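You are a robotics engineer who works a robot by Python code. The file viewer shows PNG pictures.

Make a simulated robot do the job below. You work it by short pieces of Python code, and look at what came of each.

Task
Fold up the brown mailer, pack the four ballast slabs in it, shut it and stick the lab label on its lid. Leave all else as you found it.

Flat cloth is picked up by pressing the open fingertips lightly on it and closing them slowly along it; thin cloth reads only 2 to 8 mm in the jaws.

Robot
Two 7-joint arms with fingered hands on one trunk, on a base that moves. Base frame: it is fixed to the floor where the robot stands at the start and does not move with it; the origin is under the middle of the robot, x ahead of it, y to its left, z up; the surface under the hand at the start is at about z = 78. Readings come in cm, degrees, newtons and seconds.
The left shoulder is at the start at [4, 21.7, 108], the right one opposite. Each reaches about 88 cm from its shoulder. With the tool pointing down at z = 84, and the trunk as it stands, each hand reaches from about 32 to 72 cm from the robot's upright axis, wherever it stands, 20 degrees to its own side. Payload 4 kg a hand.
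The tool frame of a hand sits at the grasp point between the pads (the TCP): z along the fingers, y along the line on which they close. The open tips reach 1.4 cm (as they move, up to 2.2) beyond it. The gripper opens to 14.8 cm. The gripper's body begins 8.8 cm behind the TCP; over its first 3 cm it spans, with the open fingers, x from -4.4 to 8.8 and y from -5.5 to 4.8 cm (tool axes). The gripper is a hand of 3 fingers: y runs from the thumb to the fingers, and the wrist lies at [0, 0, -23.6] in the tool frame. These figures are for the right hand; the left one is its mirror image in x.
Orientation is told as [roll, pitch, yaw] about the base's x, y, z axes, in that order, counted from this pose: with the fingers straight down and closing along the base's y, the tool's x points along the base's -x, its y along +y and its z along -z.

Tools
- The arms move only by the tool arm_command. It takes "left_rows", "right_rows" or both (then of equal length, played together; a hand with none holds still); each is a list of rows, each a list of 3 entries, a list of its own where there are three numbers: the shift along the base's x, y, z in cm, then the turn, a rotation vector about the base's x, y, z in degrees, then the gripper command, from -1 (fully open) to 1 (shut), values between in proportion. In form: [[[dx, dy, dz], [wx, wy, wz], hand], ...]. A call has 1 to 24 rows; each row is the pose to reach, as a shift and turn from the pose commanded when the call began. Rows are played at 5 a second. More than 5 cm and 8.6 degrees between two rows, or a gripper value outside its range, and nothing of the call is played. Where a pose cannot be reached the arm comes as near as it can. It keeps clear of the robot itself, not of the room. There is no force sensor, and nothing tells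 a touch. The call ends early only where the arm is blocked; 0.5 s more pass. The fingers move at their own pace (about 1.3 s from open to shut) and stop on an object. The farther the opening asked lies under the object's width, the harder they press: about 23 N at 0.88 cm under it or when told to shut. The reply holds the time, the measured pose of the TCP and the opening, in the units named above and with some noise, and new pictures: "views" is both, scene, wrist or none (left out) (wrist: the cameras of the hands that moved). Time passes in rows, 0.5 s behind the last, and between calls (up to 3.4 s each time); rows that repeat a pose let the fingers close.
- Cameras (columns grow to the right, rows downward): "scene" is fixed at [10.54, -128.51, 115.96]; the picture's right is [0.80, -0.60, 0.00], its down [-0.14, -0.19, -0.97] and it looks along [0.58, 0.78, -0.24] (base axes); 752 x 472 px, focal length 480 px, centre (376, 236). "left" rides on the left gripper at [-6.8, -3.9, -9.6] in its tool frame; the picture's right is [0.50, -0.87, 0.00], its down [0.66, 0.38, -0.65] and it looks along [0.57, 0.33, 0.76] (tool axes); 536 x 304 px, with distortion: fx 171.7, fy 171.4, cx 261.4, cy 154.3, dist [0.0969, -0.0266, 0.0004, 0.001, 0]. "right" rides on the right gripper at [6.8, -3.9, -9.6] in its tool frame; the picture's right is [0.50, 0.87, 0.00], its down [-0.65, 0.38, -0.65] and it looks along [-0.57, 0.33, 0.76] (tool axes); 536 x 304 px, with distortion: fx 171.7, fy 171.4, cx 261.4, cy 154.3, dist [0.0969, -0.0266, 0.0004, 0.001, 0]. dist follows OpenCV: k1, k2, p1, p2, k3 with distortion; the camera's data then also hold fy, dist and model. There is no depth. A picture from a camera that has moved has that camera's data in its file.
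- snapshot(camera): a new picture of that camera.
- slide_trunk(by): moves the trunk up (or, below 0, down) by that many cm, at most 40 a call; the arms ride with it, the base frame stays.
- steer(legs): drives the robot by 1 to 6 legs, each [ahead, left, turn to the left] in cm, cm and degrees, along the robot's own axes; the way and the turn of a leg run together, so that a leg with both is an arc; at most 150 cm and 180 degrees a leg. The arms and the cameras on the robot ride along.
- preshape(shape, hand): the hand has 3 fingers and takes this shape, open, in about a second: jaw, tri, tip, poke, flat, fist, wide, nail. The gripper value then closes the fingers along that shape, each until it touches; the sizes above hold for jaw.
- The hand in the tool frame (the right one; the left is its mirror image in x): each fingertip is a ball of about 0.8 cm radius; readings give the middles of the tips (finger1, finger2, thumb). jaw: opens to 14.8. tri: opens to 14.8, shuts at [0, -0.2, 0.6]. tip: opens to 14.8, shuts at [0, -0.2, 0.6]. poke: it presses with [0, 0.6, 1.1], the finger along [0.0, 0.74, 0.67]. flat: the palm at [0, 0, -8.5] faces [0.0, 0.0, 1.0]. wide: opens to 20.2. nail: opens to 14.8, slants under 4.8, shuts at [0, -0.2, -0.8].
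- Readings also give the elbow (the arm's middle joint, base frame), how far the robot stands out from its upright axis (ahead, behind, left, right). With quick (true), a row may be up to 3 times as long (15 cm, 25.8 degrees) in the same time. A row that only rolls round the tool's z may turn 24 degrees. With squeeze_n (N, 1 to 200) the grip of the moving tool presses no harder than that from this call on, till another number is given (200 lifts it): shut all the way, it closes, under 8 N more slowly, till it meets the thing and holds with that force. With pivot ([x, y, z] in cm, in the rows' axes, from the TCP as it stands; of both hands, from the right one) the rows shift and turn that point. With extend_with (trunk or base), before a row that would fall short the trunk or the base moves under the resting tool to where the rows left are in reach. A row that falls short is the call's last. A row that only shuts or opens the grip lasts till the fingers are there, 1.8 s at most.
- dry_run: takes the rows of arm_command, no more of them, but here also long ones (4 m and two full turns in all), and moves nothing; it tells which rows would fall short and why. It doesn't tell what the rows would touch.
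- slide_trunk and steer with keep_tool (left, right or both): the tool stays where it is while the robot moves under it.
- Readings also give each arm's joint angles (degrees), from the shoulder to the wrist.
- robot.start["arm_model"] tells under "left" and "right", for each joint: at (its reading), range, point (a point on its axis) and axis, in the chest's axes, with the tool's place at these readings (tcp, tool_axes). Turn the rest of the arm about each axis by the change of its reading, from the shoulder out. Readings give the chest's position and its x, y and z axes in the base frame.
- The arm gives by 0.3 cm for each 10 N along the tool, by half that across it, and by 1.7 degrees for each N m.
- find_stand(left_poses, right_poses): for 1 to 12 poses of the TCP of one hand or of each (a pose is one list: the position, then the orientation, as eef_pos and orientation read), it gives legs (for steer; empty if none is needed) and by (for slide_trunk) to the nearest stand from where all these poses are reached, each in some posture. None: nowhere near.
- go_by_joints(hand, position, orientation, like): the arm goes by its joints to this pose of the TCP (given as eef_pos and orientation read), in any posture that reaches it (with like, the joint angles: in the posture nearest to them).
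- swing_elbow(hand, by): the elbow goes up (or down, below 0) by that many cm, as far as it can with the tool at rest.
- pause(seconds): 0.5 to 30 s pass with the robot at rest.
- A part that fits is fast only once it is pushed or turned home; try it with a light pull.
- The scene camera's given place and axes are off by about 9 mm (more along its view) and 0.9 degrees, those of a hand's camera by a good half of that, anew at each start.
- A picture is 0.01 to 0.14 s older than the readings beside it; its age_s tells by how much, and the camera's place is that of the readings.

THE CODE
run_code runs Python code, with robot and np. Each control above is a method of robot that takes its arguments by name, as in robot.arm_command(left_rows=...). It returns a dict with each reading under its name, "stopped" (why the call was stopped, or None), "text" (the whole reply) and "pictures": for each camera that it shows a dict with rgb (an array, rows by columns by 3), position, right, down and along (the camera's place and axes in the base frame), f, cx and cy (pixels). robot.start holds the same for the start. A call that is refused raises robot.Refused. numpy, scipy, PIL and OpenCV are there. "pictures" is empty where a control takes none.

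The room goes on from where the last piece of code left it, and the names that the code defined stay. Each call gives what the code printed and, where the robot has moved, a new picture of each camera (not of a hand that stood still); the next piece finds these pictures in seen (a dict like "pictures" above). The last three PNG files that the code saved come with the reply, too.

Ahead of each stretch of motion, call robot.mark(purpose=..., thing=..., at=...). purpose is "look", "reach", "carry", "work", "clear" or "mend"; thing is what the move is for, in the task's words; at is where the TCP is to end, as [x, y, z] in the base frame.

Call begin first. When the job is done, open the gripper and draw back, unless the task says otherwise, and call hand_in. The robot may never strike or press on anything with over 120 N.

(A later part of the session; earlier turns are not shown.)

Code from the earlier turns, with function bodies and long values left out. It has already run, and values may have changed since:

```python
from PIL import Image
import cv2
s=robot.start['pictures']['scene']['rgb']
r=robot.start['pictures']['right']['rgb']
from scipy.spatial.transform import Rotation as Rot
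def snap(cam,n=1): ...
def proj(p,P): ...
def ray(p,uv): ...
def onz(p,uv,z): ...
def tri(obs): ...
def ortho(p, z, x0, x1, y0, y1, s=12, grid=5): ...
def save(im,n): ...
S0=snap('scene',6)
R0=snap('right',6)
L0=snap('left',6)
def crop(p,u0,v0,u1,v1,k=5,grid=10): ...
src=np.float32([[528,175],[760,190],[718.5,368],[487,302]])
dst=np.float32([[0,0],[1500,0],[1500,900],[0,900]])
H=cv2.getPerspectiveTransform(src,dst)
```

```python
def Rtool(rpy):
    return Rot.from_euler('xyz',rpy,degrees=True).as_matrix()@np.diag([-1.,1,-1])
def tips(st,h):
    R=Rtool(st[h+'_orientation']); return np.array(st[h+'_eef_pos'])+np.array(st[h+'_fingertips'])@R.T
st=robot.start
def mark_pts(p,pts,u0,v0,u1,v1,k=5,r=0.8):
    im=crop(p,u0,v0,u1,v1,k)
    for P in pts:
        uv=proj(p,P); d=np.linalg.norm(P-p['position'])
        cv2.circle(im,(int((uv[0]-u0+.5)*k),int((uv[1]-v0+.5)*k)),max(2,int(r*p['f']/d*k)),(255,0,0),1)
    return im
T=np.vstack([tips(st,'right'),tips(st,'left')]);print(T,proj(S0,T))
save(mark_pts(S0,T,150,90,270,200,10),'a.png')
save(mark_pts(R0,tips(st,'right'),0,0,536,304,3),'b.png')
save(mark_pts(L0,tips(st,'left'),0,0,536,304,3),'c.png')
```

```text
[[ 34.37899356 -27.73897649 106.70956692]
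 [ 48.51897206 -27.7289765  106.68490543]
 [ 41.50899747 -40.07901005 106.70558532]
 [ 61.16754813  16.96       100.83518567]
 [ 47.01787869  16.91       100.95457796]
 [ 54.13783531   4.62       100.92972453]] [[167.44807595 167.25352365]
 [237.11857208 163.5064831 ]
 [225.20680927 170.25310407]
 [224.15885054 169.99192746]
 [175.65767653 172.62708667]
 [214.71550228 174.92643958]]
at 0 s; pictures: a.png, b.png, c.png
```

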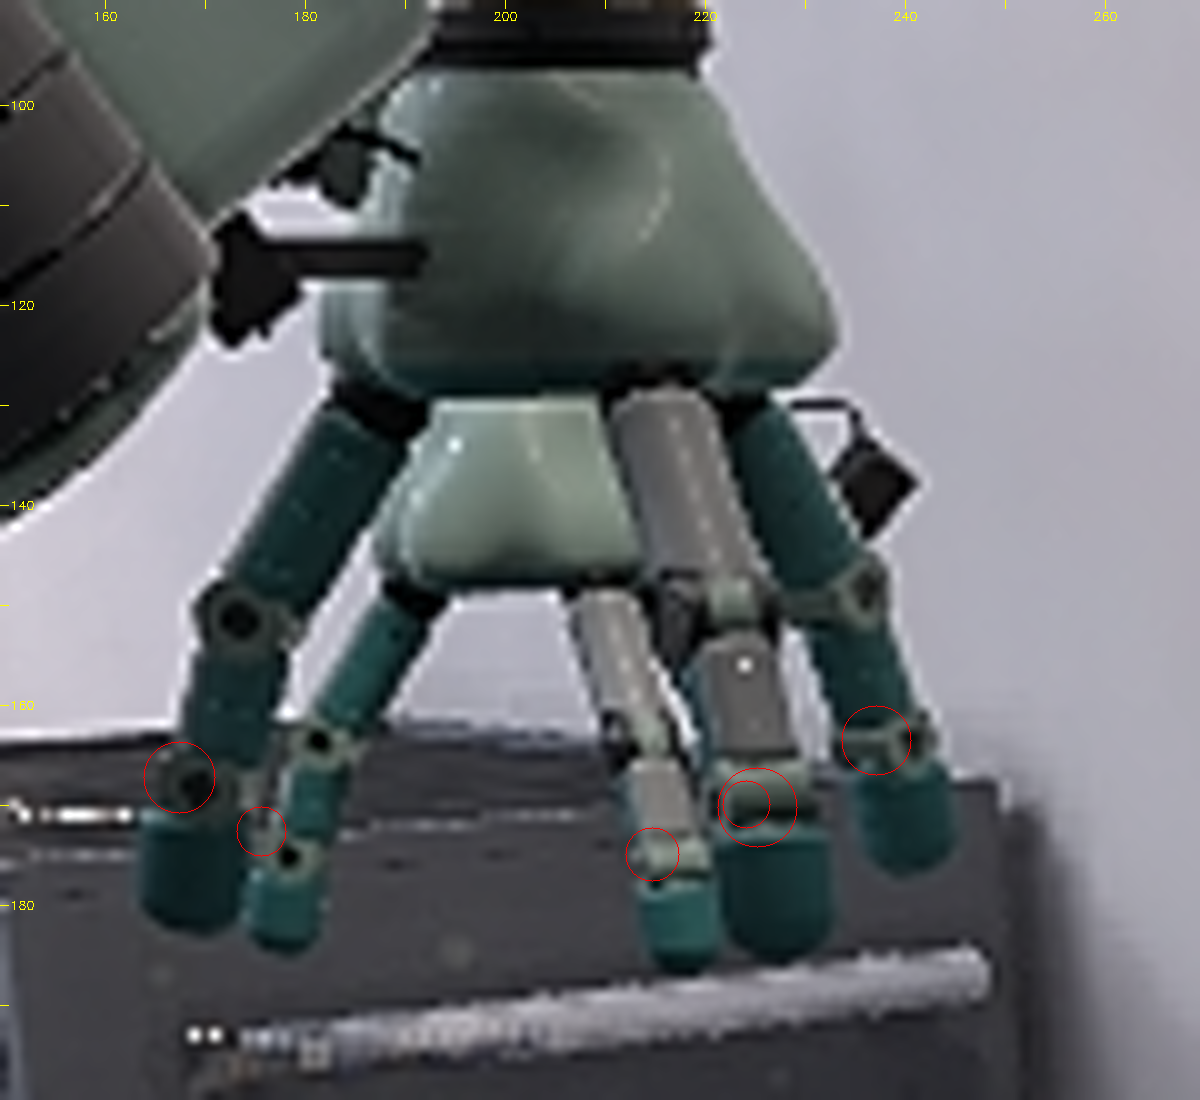

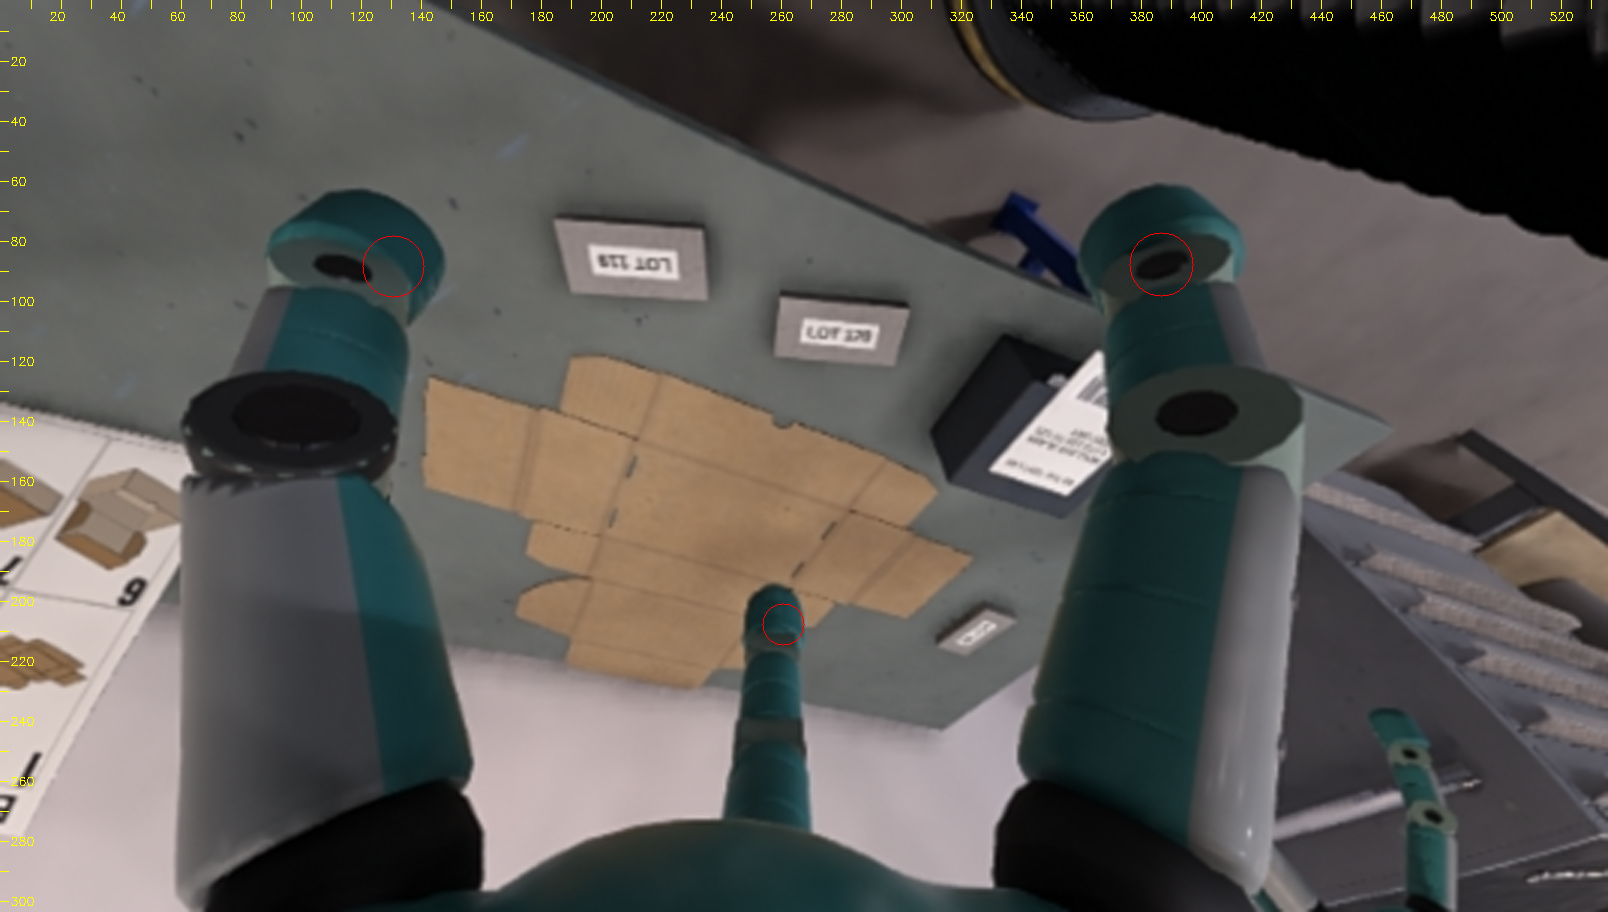

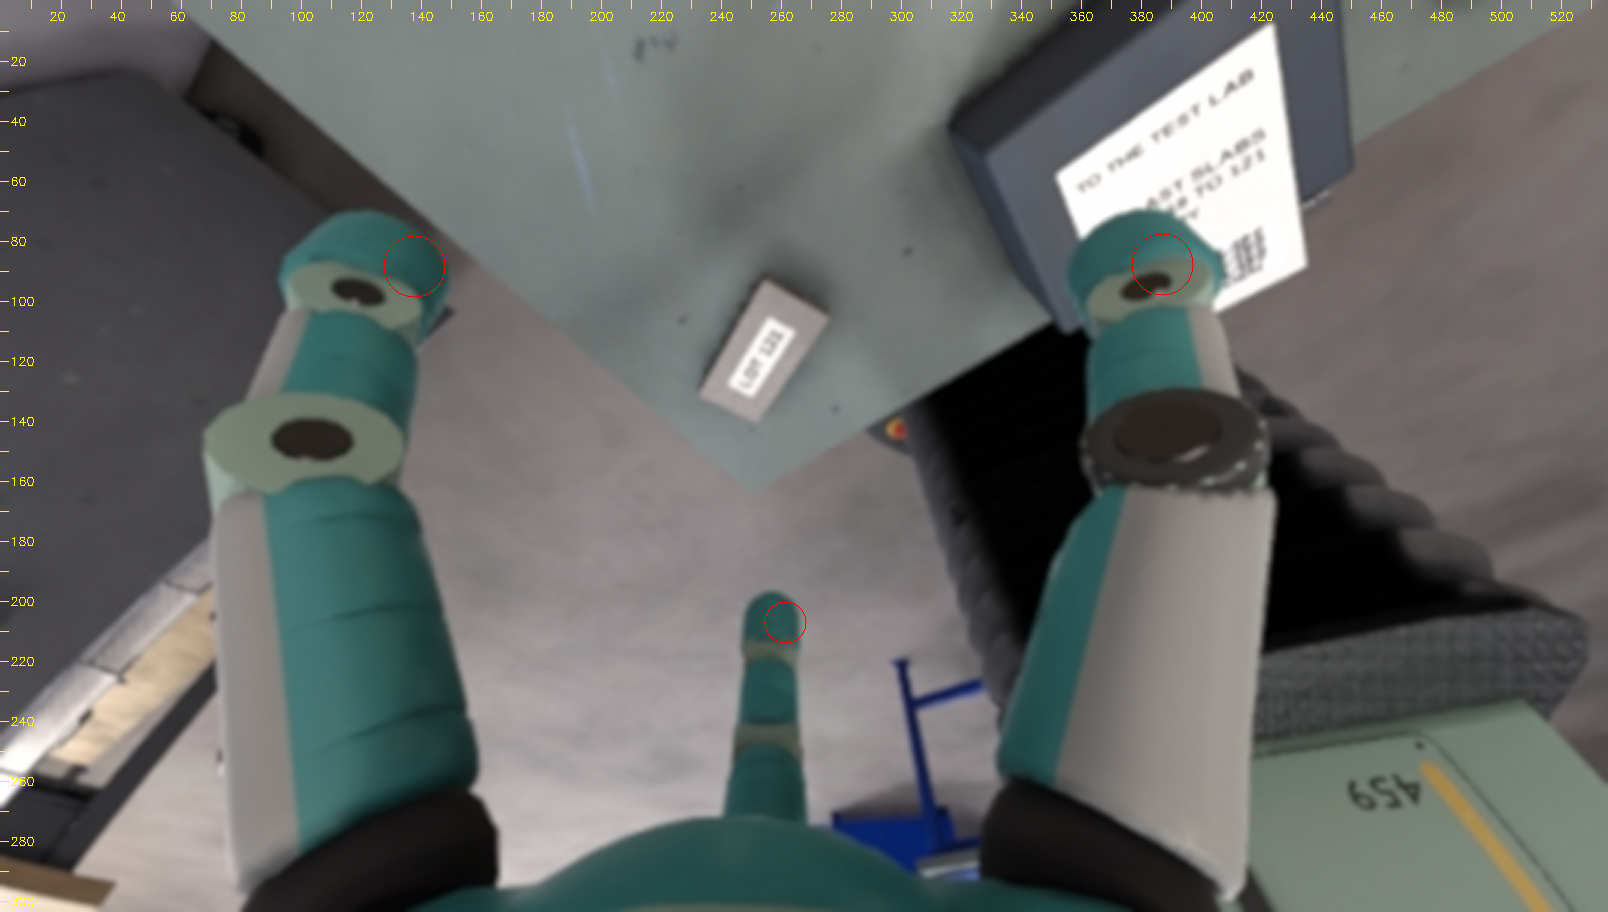

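```python
from scipy.optimize import least_squares
def o2uv(p,px,z,x1,y1,s): return proj(p,np.array([x1-px[1]/s,y1-px[0]/s,z]))
obs={} # name -> list of (camname, pic, uv)
def add(n,cam,p,uv): obs.setdefault(n,[]).append((cam,p,np.array(uv,float)))
C={'A':((905,966),(893,944)),'B':((872,657),(872,640)),'C':((476,1014),(436,985)),'D':((703,1133),(676,1102)),'E':((1199,636),(1211,623)),'F':((1226,921),(1233,903)),'G':((152,1022),(100,1002)),'H':((118,757),(75,720)),'I':((852,488),(848,481)),'J':((1048,1085),(1043,1057)),'tK':((1163,1099),(1159,1078)),'tL':((1237,1232),(1234,1206)),'tM':((993,301),(993,294)),'O':((580,947),(554,922)),'N':((775,60),(785,45))}
for n,(a,b) in C.items():
    add(n,'scene',S0,o2uv(S0,a,78,115,8,20)); add(n,'right',R0,o2uv(R0,b,78,115,12,20))
C2={'s119a':((1057,586),(1041,581),None),'s119b':((1082,637),(1067,635),None),'s119d':((955,637),(931,637),None),'s120a':((877,623),(851,618),None),'s120b':((901,675),(875,674),None),'s120d':((780,675),(738,670),None),
's118b':((408,288),(352,274),None),'s118c':((412,408),(357,398),None),'tfar':((230,62),(132,35),None),'tnear':(None,(236,857),(211,842)),
'laba':((300,577),(443,624),(545,694)),'labb':((412,565),(555,609),(661,677)),'labc':((435,727),(578,777),(685,849)),'blk1':((427,527),(580,571),None),'tblk':((752,757),(668,746),None)}
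for n,t in C2.items():
    for cam,p,px in zip(['scene','right','left'],[S0,R0,L0],t):
        if px is not None: add(n,cam,p,o2uv(p,px,78,105,45,12))
# known points (finger ends) in the scene
known=[]
for P,uv in zip(T[[0,1,2,4,5]],[(168.3,182.5),(239.8,176.5),(227,185.3),(177.5,184.3),(217.3,186.3)]):
    known.append(('scene',S0,P-np.array([0,0,.8]),np.array(uv)))
CAL={'scene':np.zeros(6),'right':np.zeros(6),'left':np.zeros(6)}
def corr(p,c):
    M=np.stack([p['right'],p['down'],p['along']],1)
    U,_,Vt=np.linalg.svd(M);M=U@Vt
    M2=M@Rot.from_rotvec(np.radians(c[3:])).as_matrix()
    q=dict(p);q['position']=p['position']+M@c[:3];q['right'],q['down'],q['along']=M2.T
    return q
def BA(verbose=True):
    global PT,ZT
    names=list(obs)
    X0=[tri([(corr(p,CAL[c]),uv) for c,p,uv in obs[n]])[0] for n in names]
    x0=np.concatenate([CAL['scene'],CAL['right'],CAL['left'],[78],np.ravel(X0)])
    def res(x):
        cal={'scene':x[:6],'right':x[6:12],'left':x[12:18]};zt=x[18];X=x[19:].reshape(-1,3)
        r=[cal['scene']/np.array([.5,.5,.9,.55,.55,.55]),cal['right']/np.array([.3,.3,.4,.35,.35,.35]),cal['left']/np.array([.3,.3,.4,.35,.35,.35]),[(zt-78)/1.]]
        cache={}
        def cp(c,p):
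            if id(p) not in cache: cache[id(p)]=corr(p,cal[c])
            return cache[id(p)]
        for n,P in zip(names,X):
            for c,p,uv in obs[n]: r.append((proj(cp(c,p),P)-uv)/.6)
            if n[0]=='t': r.append([(P[2]-zt)/.03])
            if n in 'ABCO': r.append([(P[2]-zt-.25)/.1])
        for c,p,P,uv in known: r.append((proj(cp(c,p),P)-uv)/1.)
        return np.concatenate(r)
    so=least_squares(res,x0,loss='soft_l1',f_scale=1.5)
    x=so.x;CAL.update({'scene':x[:6],'right':x[6:12],'left':x[12:18]});ZT=x[18]
    PT=dict(zip(names,x[19:].reshape(-1,3)))
    if verbose:
        print({k:np.round(v,2) for k,v in CAL.items()},ZT,so.cost)
        for n in names: print(n,np.round(PT[n],2),[np.round(proj(corr(p,CAL[c]),PT[n])-uv,1).tolist() for c,p,uv in obs[n]])
        for c,p,P,uv in known: print(np.round(proj(corr(p,CAL[c]),P)-uv,1))
BA()
```

```text
{'scene': array([ 0.17, -0.87,  0.2 ,  0.32, -0.38,  0.94]), 'right': array([ 0.2 ,  0.29, -0.04, -0.68, -0.08,  0.17]), 'left': array([ 0.14, -0.02, -0.7 , -0.07,  0.23,  0.05])} 77.73255215142247 17.337173472794085
A [ 68.87 -32.21  77.96] [[-0.2, -0.1], [-0.2, 0.1]]
B [ 84.51 -31.14  77.99] [[-0.1, 0.2], [-0.1, 0.2]]
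C [66.82 -8.89 77.98] [[0.1, -0.1], [0.1, -0.1]]
D [ 60.54 -21.15  78.02] [[0.5, -0.3], [0.4, -0.5]]
E [ 85.31 -48.43  77.9 ] [[-0.1, 0.2], [-0.1, 0.2]]
F [ 70.9  -49.47  77.86] [[-0.1, 0.1], [-0.1, 0.2]]
G [66.22  8.2  78.17] [[-0.4, 0.2], [-0.3, 0.4]]
H [79.95  9.16 78.41] [[0.3, -0.3], [0.2, -0.4]]
I [ 93.37 -29.87  77.77] [[-0.2, 0.4], [-0.2, 0.6]]
J [ 62.79 -39.74  77.93] [[0.4, -0.3], [0.3, -0.5]]
tK [ 62.01 -45.68  77.73] [[-0.0, 0.2], [-0.0, 0.1]]
tL [ 55.29 -49.4   77.73] [[0.5, -0.3], [0.4, -0.5]]
tM [102.92 -37.4   77.73] [[-0.1, 0.1], [-0.2, 0.3]]
O [ 70.05 -14.89  77.99] [[0.0, 0.1], [0.0, 0.0]]
N [114.73 -26.81  78.16] [[0.1, -0.3], [0.1, -0.3]]
s119a [ 56.5  -41.15  79.17] [[0.2, -0.1], [0.1, -0.2]]
s119b [ 52.14 -43.27  79.16] [[-0.1, 0.0], [-0.1, 0.1]]
s119d [ 52.17 -32.2   79.16] [[-0.5, 0.3], [-0.4, 0.4]]
s120a [ 53.49 -25.65  79.31] [[0.2, -0.1], [0.2, -0.2]]
s120b [ 49.03 -27.62  79.27] [[-0.2, 0.1], [-0.1, 0.1]]
s120d [ 49.43 -16.31  79.08] [[0.1, -0.0], [0.1, -0.1]]
s118b [82.58 15.86 79.14] [[0.1, -0.1], [0.1, -0.1]]
s118c [72.12 15.17 79.3 ] [[-0.1, 0.0], [-0.1, 0.1]]
tfar [105.4   37.2   77.73] [[0.2, -0.1], [0.2, -0.2]]
tnear [34.28 27.38 77.73] [[-0.0, 0.3], [0.2, 0.2]]
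laba [50.3   1.03 85.34] [[-0.5, 0.1], [0.3, 0.1], [0.0, -0.3]]
labb [51.35 -6.74 85.2 ] [[-0.3, -0.1], [-0.1, -0.1], [-0.0, -0.1]]
labc [39.77 -8.4  85.2 ] [[0.3, 0.1], [-0.3, 0.0], [0.0, 0.4]]
blk1 [53.94 -8.5  85.28] [[0.0, -0.0], [0.0, -0.0]]
tblk [43.55 -9.66 77.73] [[-0.1, 0.2], [-0.0, 0.1]]
[ 1.3 -0.6]
[-0.9 -0.2]
[ 0.  -0.8]
[0.5 0.2]
[-0.4  0.1]
at 0 s; pictures: none, as the robot has not moved
```

```python
def cal(p,cam): return corr(p,CAL[cam])
S=cal(S0,'scene');R=cal(R0,'right');L=cal(L0,'left')
def orthoF(p,org,ang,z,x0,x1,y0,y1,s=20,grid=5):
    a=np.radians(ang);M=np.array([[np.cos(a),-np.sin(a),0],[np.sin(a),np.cos(a),0],[0,0,1]])
    q=dict(p);q['position']=M.T@(p['position']-np.array([org[0],org[1],0]))
    for k in ['right','down','along']: q[k]=M.T@p[k]
    return ortho(q,z,x0,x1,y0,y1,s,grid)
save(orthoF(R,(75.7,-20),4.7,78,-20,42,-32,32),'a.png')
save(orthoF(S,(75.7,-20),4.7,78,-20,42,-32,32),'b.png')
save(ortho(S,77.73,-30,125,-130,45,s=7,grid=10),'c.png')
for uv in [(100,237),(110,300),(120,380),(133,465)]:
    d=ray(S,uv);o=S['position'];t=-(o[:2]@d[:2])/(d[:2]@d[:2]);print(uv,np.round(o+t*d,1),np.linalg.norm((o+t*d)[:2]))
print(onz(S,(134,262),77.73),onz(S,(490,470),77.73), onz(S,(487,302),77.73),onz(S,(718,368),77.73))
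```

```text
(100, 237) [23.6 -2.4 91.8] 23.736030553312066
(110, 300) [23.7 -2.4 76.2] 23.787910897635033
(120, 380) [23.2 -2.3 55. ] 23.278656473637476
(133, 465) [23.1 -2.2 30.4] 23.222586794328425
[33.97435867 24.12236115 77.73      ] [ 49.0206955  -97.61183951  77.73      ] [ 89.22836757 -62.42880924  77.73      ] [  95.38093297 -104.42616871   77.73      ]
at 0 s; pictures: a.png, b.png, c.png
```

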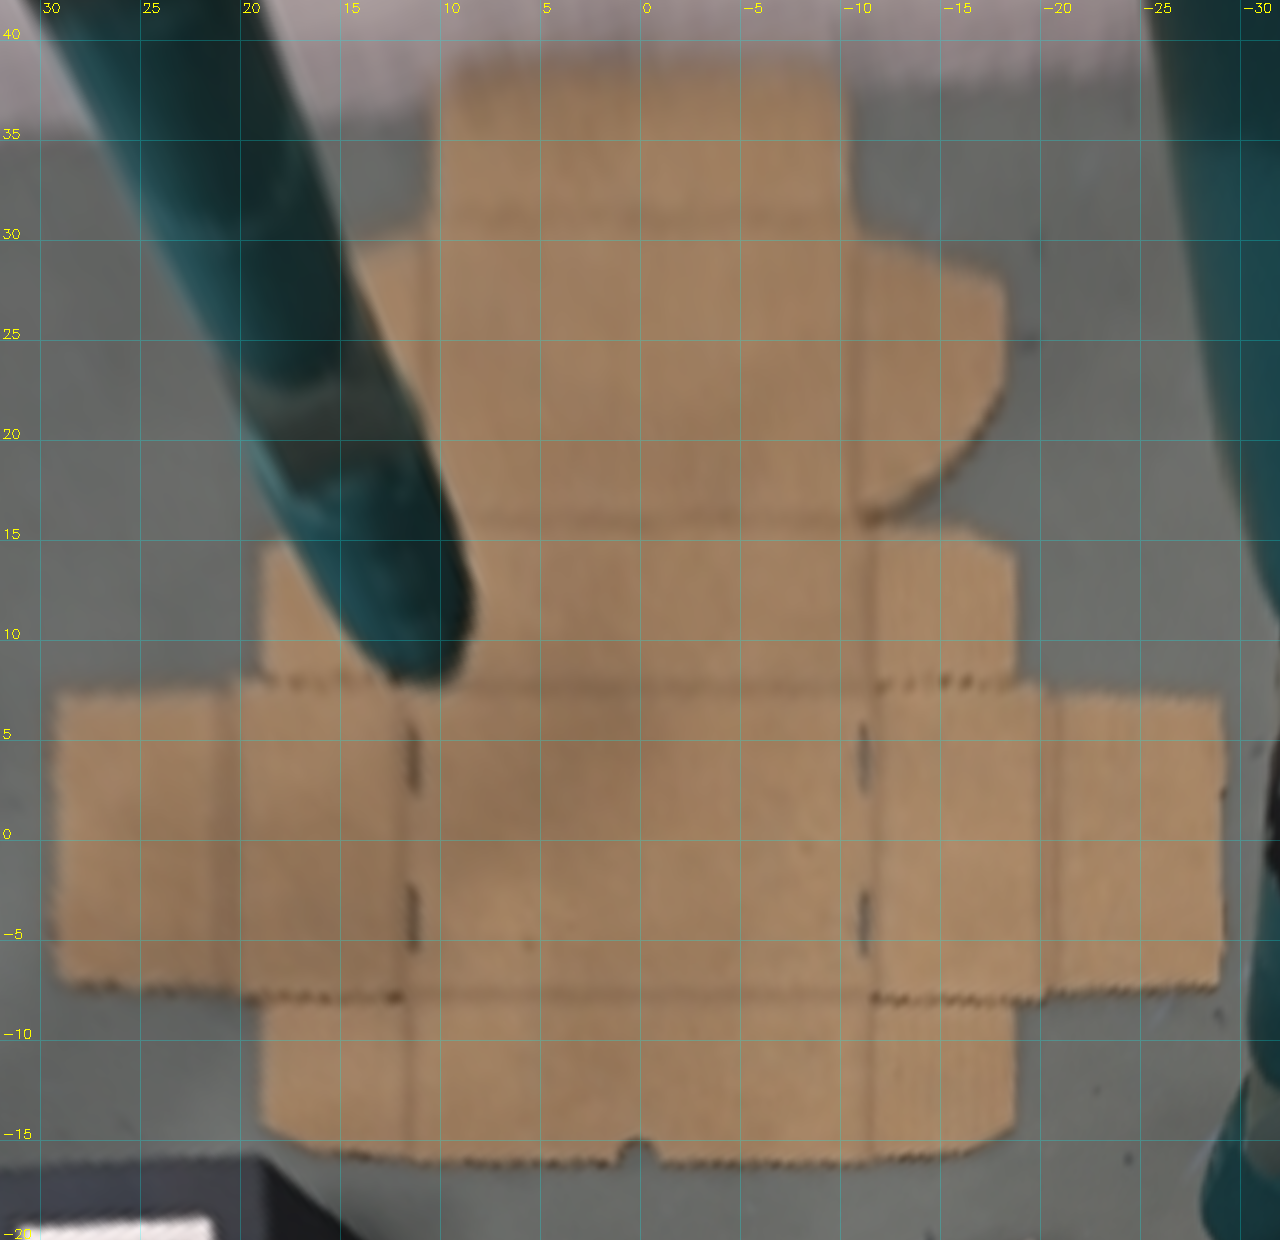

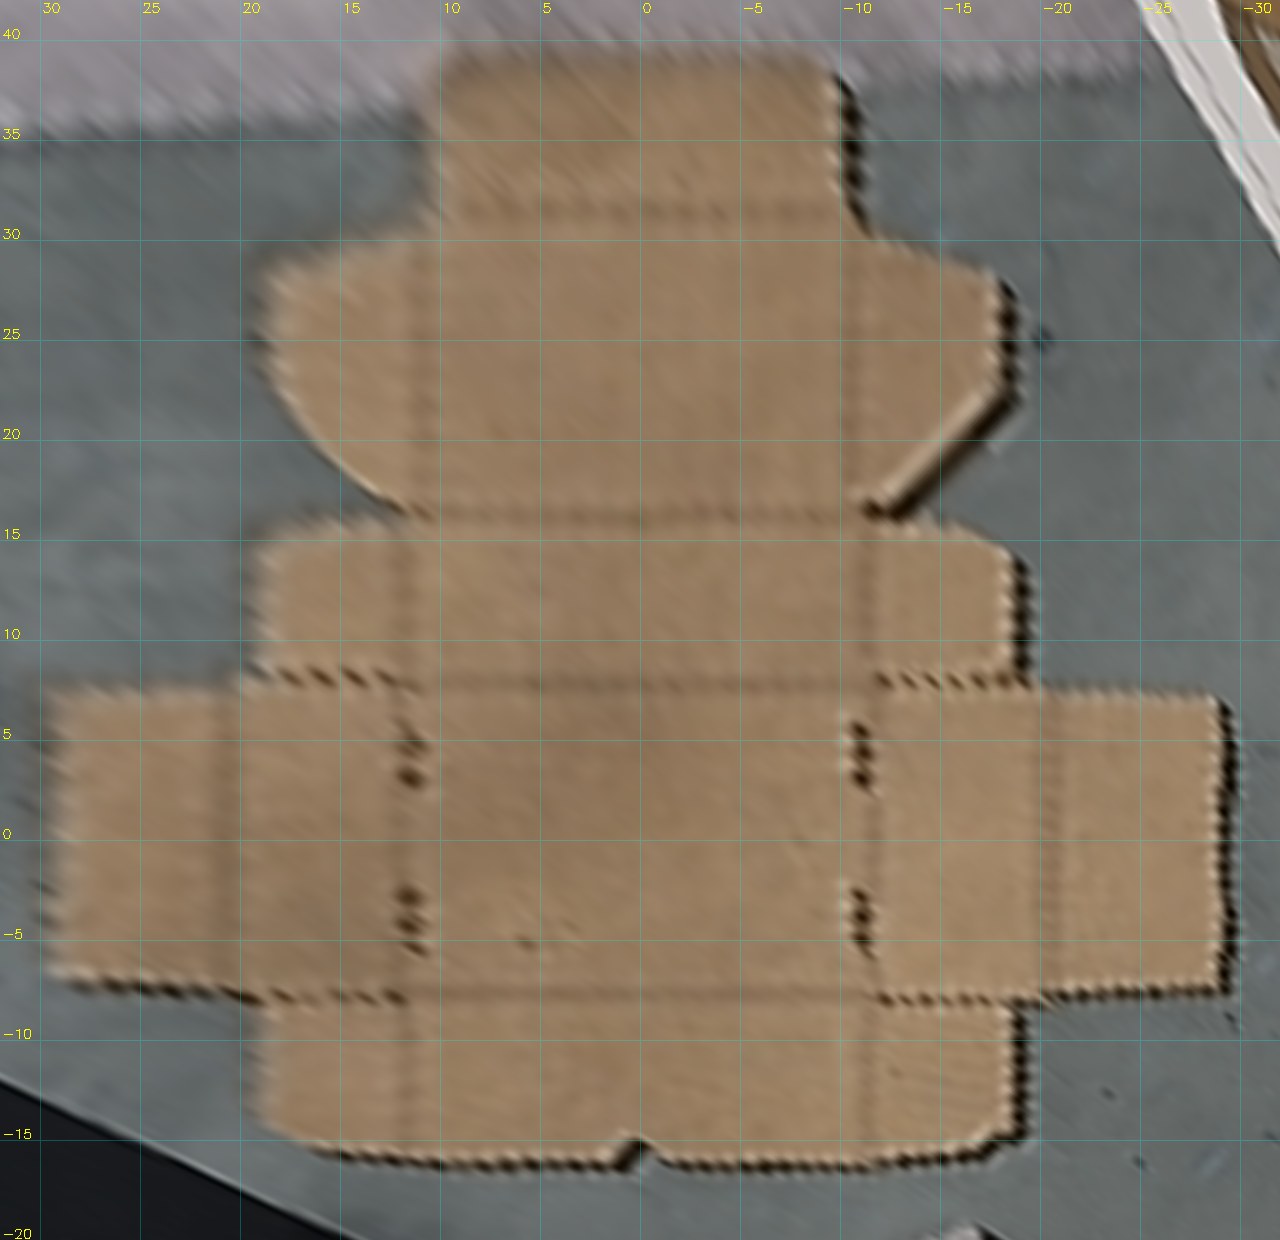

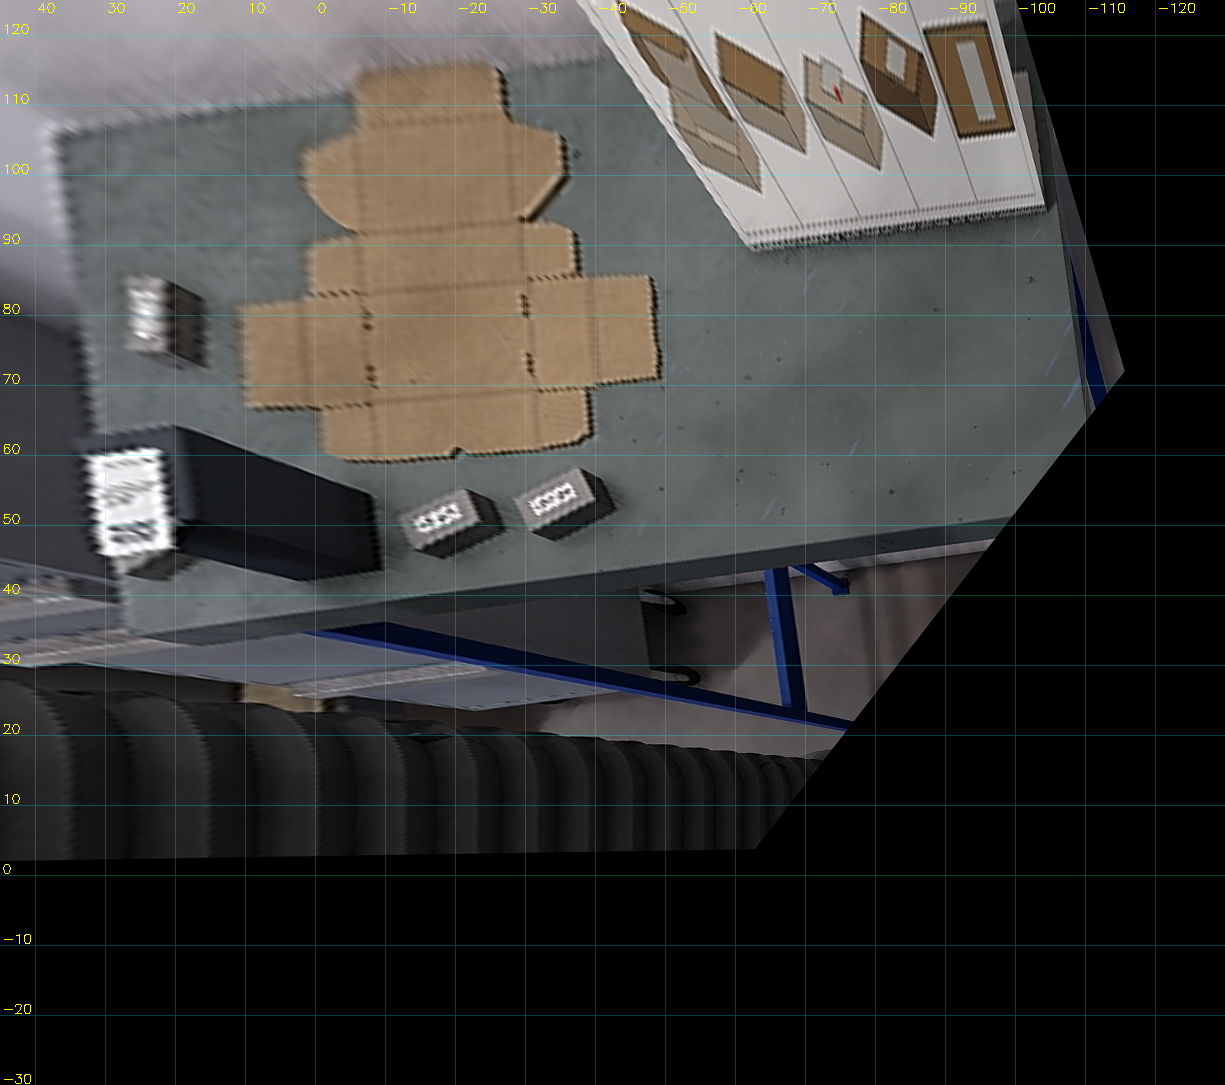

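```python
ST=dict(robot.start)
CMD={}
def upd(r):
    for k,v in r.items():
        if k not in('pictures','text'): ST[k]=v
    return r
def sync(h,g=None):
    CMD[h]=[np.array(ST[h+'_eef_pos'],float),Rtool(ST[h+'_orientation']),CMD[h][2] if (g is None and h in CMD) else (-1. if g is None else g)]
sync('left');sync('right')
def rpy(R): return Rot.from_matrix(R@np.diag([-1.,1,-1])).as_euler('xyz',degrees=True)
def rv(R): return np.degrees(Rot.from_matrix(R).as_rotvec())
def RV(v): return Rot.from_rotvec(np.radians(v)).as_matrix()
def status(hs=('left','right')):
    for h in hs:
        print(h,'pos',ST[h+'_eef_pos'],'err',np.round(np.array(ST[h+'_eef_pos'])-CMD[h][0],2),'rerr',np.round(rv(Rtool(ST[h+'_orientation'])@CMD[h][1].T),1),'w',ST[h+'_grip_width'],'q',ST[h+'_joint angles'],'tips',ST[h+'_fingertips'])
    print('t',ST['time_s'],'stopped',ST['stopped'],'chest',ST['chest position'])
robot.mark(purpose='reach',thing='brown mailer',at=[58,-50,107])
r=upd(robot.steer(legs=[[12.5,-25.6,6]]))
print(r['text'])
sync('left');sync('right')
```

```text
time_s: 2.4
left_eef_pos: [66.56, -6.72, 101.54]
left_orientation: [0.2, 0.2, 6.1]
left_grip_width: 14.77
left_shape: jaw
left_fingertips: [[-7.11, 4.16, 0.69], [7.04, 4.11, 0.62], [-0.08, -8.18, 0.62]]
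left_joint angles: [114.4, 24.4, -99.1, 80.8, -107.4, 116.5, -73.4]
left_elbow: [45.74, 12.62, 121.86]
right_eef_pos: [58.61, -52.23, 107.13]
right_orientation: [0.1, 0.2, 6.0]
right_grip_width: 14.78
right_shape: jaw
right_fingertips: [[7.12, 4.09, 0.59], [-7.02, 4.1, 0.59], [-0.01, -8.25, 0.56]]
right_joint angles: [118.4, 56.2, -85.0, 104.5, -126.4, 148.1, 83.7]
right_elbow: [43.38, -72.35, 119.08]
trunk travel left (down, up): [-25.0, 25.6]
robot x, y, heading: [13.96, -24.52, 6.2]
stands out: [63.5, 27.6, 41.0, 57.6]
chest position: [14.67, -25.13, 108.07]
chest axes: [[0.9945, 0.1042, -0.0049], [-0.1042, 0.9946, 0.0019], [0.0051, -0.0014, 1.0]]
at 2 s; pictures: scene, right, left
```

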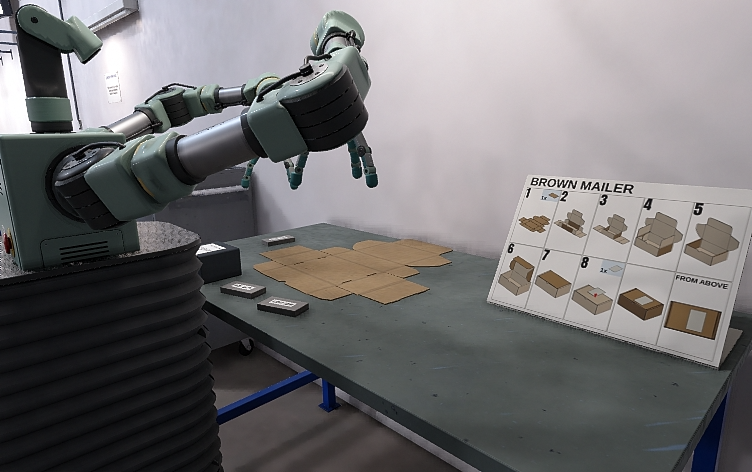

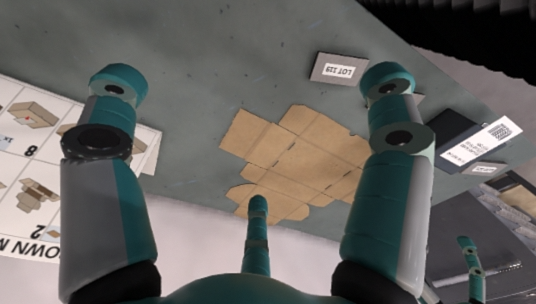

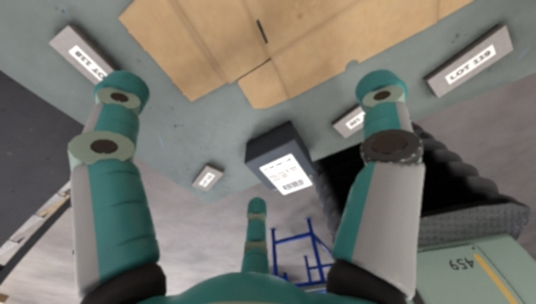

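```python
S1=snap('scene',4);R1=snap('right',6);L1=snap('left',6)
save(orthoF(cal(R1,'right'),(75.7,-20),4.7,78,-30,42,-40,32,s=16),'a.png')
save(orthoF(cal(L1,'left'),(75.7,-20),4.7,78,-45,10,-30,50,s=16),'b.png')
save(crop(L1,30,0,536,230,3),'c.png')
```

```text
at 2 s; pictures: a.png, b.png, c.png
```

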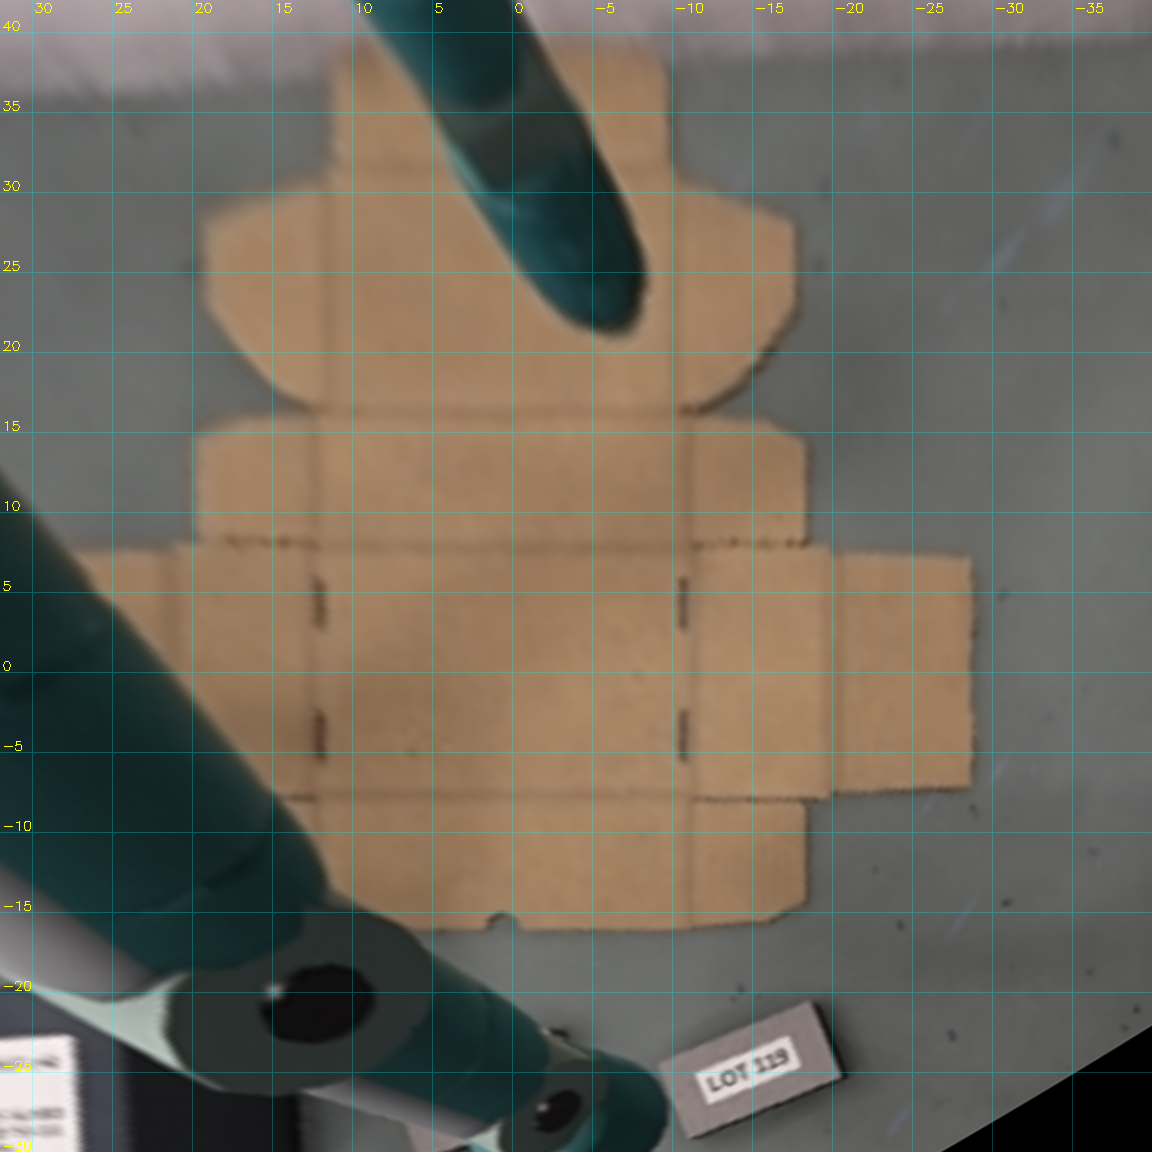

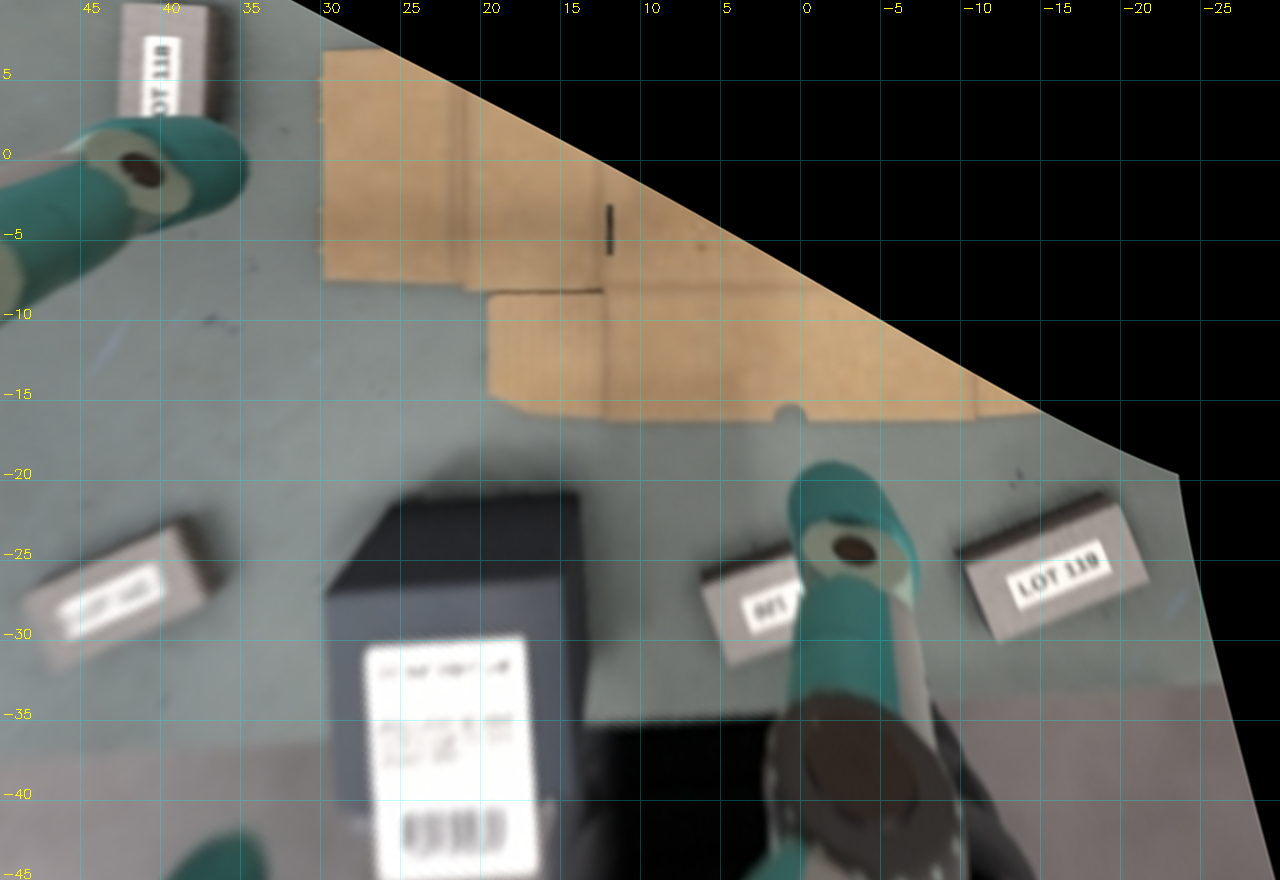

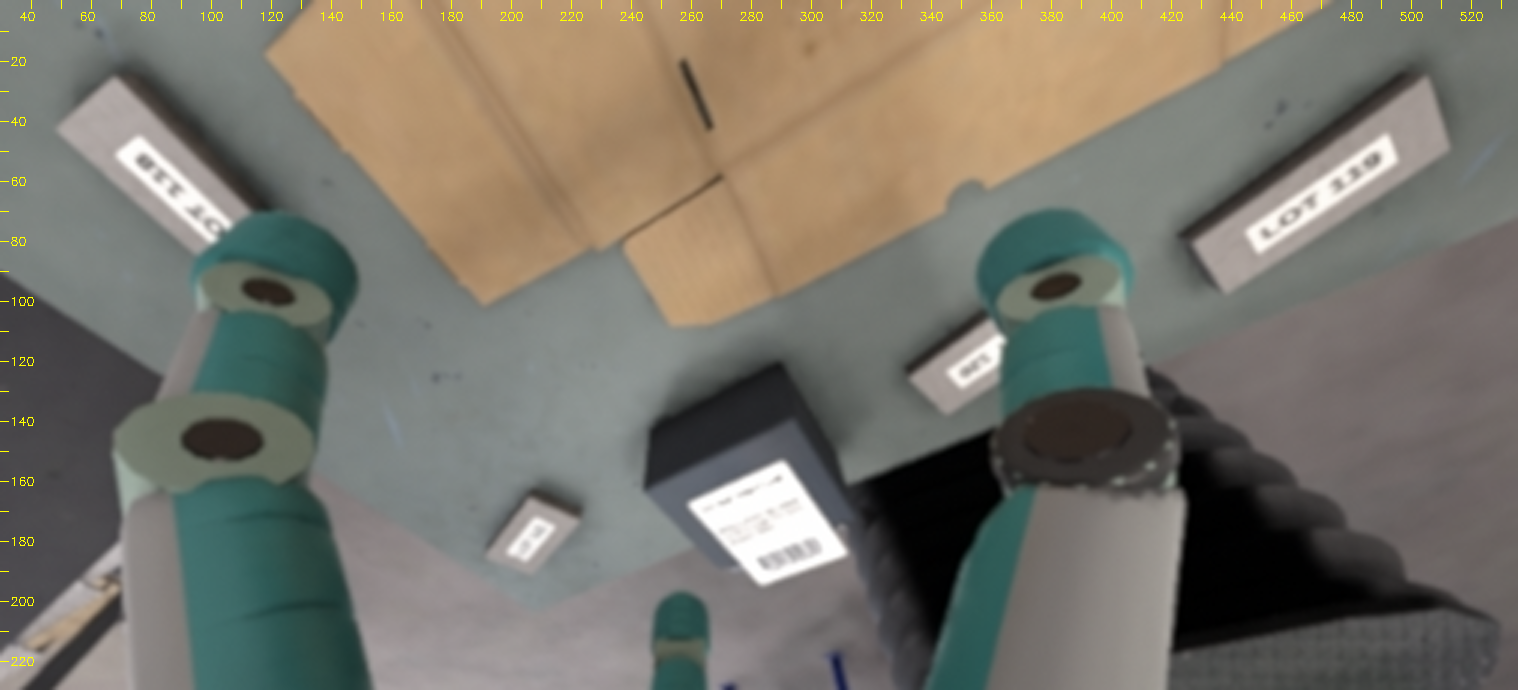

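```python
def f2w(P,org=(75.7,-20),ang=4.7):
    a=np.radians(ang);P=np.asarray(P,float)
    return np.stack([org[0]+P[...,0]*np.cos(a)-P[...,1]*np.sin(a),org[1]+P[...,0]*np.sin(a)+P[...,1]*np.cos(a),P[...,2]],-1)
def of2uv(pc,px,x1,y1,s,z=78): return proj(pc,f2w([x1-px[1]/s,y1-px[0]/s,z]))
R1c=cal(R1,'right');L1c=cal(L1,'left')
for n,px in {'A':(693,799),'B':(692,544),'C':(317,798),'D':(502,913),'E':(971,556),'F':(971,786),'I':(682,410),'J':(808,902),'tK':(898,923),'tL':(952,1035),'O':(413,752),'slA':(320,709),'slB':(320,763),'slC':(683,576),'slD':(683,630),'slE':(683,710),'slF':(683,763),'s119a':(812,1001),'s119b':(843,1075),'s119c':(690,1138)}.items():
    add(n,'right',R1,of2uv(R1c,px,42,32,16))
for n,px in {'C':(603,291),'D':(790,404),'G':(323,280),'H':(322,50),'O':(701,247),'slA':(610,204),'slB':(610,255),'s119a':(1119,503),'s119b':(1149,581),'s119c':(1000,643),'s119d':(964,562),'s120d':(702,583),'laba':(364,646),'labb':(525,635),'blk1':(562,575)}.items():
    add(n,'left',L1,of2uv(L1c,px,10,50,16))
for n,px in {'slA':(413,884),'slB':(413,951),'slC':(863,724),'slD':(865,792),'slE':(864,888),'slF':(864,955)}.items():
    add(n,'right',R0,of2uv(R,px,42,32,20))
c2=lambda px,u0,v0,k:np.array([(px[0]+.5)/k-.5+u0,(px[1]+.5)/k-.5+v0])
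for n,a,b in [('s121a',(765,277),(531,496)),('s121b',(830,317),(582,520)),('s121c',(755,423),(529,574)),('s121d',(698,395),(486,553))]:
    add(n,'left',L0,c2(a,0,0,3));add(n,'left',L1,c2(b,30,0,3))
add('labc','left',L1,c2((848,552),30,0,3));add('labd','left',L1,c2((763,586),30,0,3))
T1=np.vstack([tips(ST,'right'),tips(ST,'left')])
save(mark_pts(cal(S1,'scene'),T1,230,120,400,200,8),'a.png')
save(crop(R1,400,90,536,190,8),'b.png')
BA()
```

```text
{'scene': array([ 0.33, -1.14,  1.59,  0.3 , -0.7 ,  0.82]), 'right': array([ 0.39,  0.43,  0.16, -0.59, -0.02, -0.17]), 'left': array([ 0.63, -0.01, -0.53,  0.06,  0.46,  0.13])} 78.06314880594996 39.619484196935005
A [ 68.59 -31.94  78.29] [[-0.4, -0.1], [-0.2, 0.0], [-0.2, 0.2]]
B [ 84.15 -30.69  78.32] [[-0.2, 0.1], [0.1, 0.4], [-0.3, -0.3]]
C [66.39 -8.97 78.33] [[-0.1, -0.1], [-0.1, -0.2], [0.3, -0.3], [-0.1, -0.2]]
D [ 60.37 -21.03  78.38] [[0.5, -0.5], [0.2, -0.3], [-0.1, -0.4], [-0.1, 0.0]]
E [ 85.03 -47.84  78.26] [[-0.2, 0.0], [0.1, 0.3], [-0.3, -0.2]]
F [ 70.8  -48.99  78.2 ] [[0.0, 0.0], [-0.0, 0.3], [0.1, -0.3]]
G [65.69  8.07 78.5 ] [[-0.8, 0.1], [0.0, 0.6], [0.1, -0.4]]
H [79.65  9.37 78.52] [[0.6, -0.0], [0.3, -0.0], [0.0, 0.1]]
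I [ 92.8  -29.38  78.12] [[-0.7, 0.3], [0.1, 0.6], [-1.1, -0.0]]
J [ 62.76 -39.45  78.21] [[0.7, -0.1], [0.1, -0.4], [0.5, 0.0]]
tK [ 61.99 -45.25  78.06] [[0.0, 0.1], [0.2, 0.4], [-0.1, -0.4]]
tL [ 55.35 -49.06  78.06] [[0.7, -0.2], [0.1, -0.3], [0.4, 0.0]]
tM [102.36 -36.87  78.06] [[-0.1, 0.2], [-0.1, 0.3]]
O [ 69.6  -14.77  78.35] [[-0.4, 0.0], [0.2, 0.0], [0.2, -0.7], [-0.1, -0.4]]
N [113.95 -26.34  78.5 ] [[0.1, -0.3], [0.1, -0.3]]
s119a [ 56.52 -40.83  79.45] [[0.3, -0.1], [0.2, 0.0], [0.3, -0.3], [0.0, -0.1]]
s119b [ 52.17 -42.95  79.47] [[-0.1, 0.0], [-0.0, 0.2], [1.1, -0.3], [0.0, -0.9]]
s119d [ 52.17 -31.93  79.37] [[-0.5, 0.5], [-0.2, 0.7], [0.1, 0.0]]
s120a [ 53.4  -25.5   79.59] [[0.1, -0.1], [0.1, -0.1]]
s120b [ 48.99 -27.47  79.55] [[-0.3, 0.1], [-0.2, 0.2]]
s120d [ 49.4  -16.32  79.27] [[0.4, 0.3], [-0.4, 0.0], [-0.2, 0.9]]
s118b [81.86 15.61 79.42] [[-0.0, 0.0], [-0.0, 0.0]]
s118c [71.53 14.86 79.58] [[-0.1, 0.1], [-0.1, 0.2]]
tfar [104.17  36.62  78.06] [[0.1, 0.0], [0.1, -0.1]]
tnear [34.13 26.61 78.06] [[-0.2, 0.5], [0.4, 0.8]]
laba [50.09  0.65 85.63] [[-0.3, -0.0], [-0.2, 0.3], [-0.1, 0.0], [0.2, -0.1]]
labb [51.17 -7.   85.55] [[-0.2, -0.5], [-0.6, 0.1], [-0.1, 0.2], [0.3, -0.2]]
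labc [39.72 -8.66 85.49] [[0.3, -0.1], [-0.8, 0.0], [-0.3, 0.6], [0.6, 0.2]]
blk1 [53.87 -8.4  85.32] [[0.3, 0.4], [-0.2, 0.1], [-0.1, 0.5]]
tblk [43.45 -9.8  78.06] [[-0.2, 0.1], [-0.1, 0.2]]
slA [71.76 -8.99 78.64] [[0.2, -0.1], [0.1, -0.2], [0.2, -0.0]]
slB [68.62 -9.23 78.54] [[-0.2, 0.0], [0.0, 0.1], [0.1, 0.1]]
slC [ 82.05 -30.25  78.38] [[-0.0, -0.2], [0.0, 0.2]]
slD [ 78.63 -30.64  78.48] [[-0.0, -0.3], [0.0, 0.3]]
slE [ 73.77 -31.05  78.53] [[-0.0, -0.1], [0.0, 0.1]]
slF [ 70.53 -31.32  78.5 ] [[-0.0, -0.2], [0.0, 0.2]]
s119c [ 47.75 -34.31  79.57] [[0.2, -0.0], [0.0, -0.3]]
s121a [50.78 15.04 79.53] [[0.4, 0.2], [-0.6, -0.3]]
s121b [46.43 12.71 79.53] [[0.4, 0.2], [-0.6, -0.4]]
s121c [41.68 21.54 79.49] [[0.0, 0.0], [-0.1, -0.0]]
s121d [45.44 24.19 78.64] [[0.4, 0.2], [-0.5, -0.3]]
labd [46.64 -3.3  91.6 ] [[0.0, 0.0]]
[ 0.6 -0.5]
[-0.6 -0.1]
[-0.2 -0.7]
[1.2 0.1]
[0.4 0.1]
at 2 s; pictures: a.png, b.png
```

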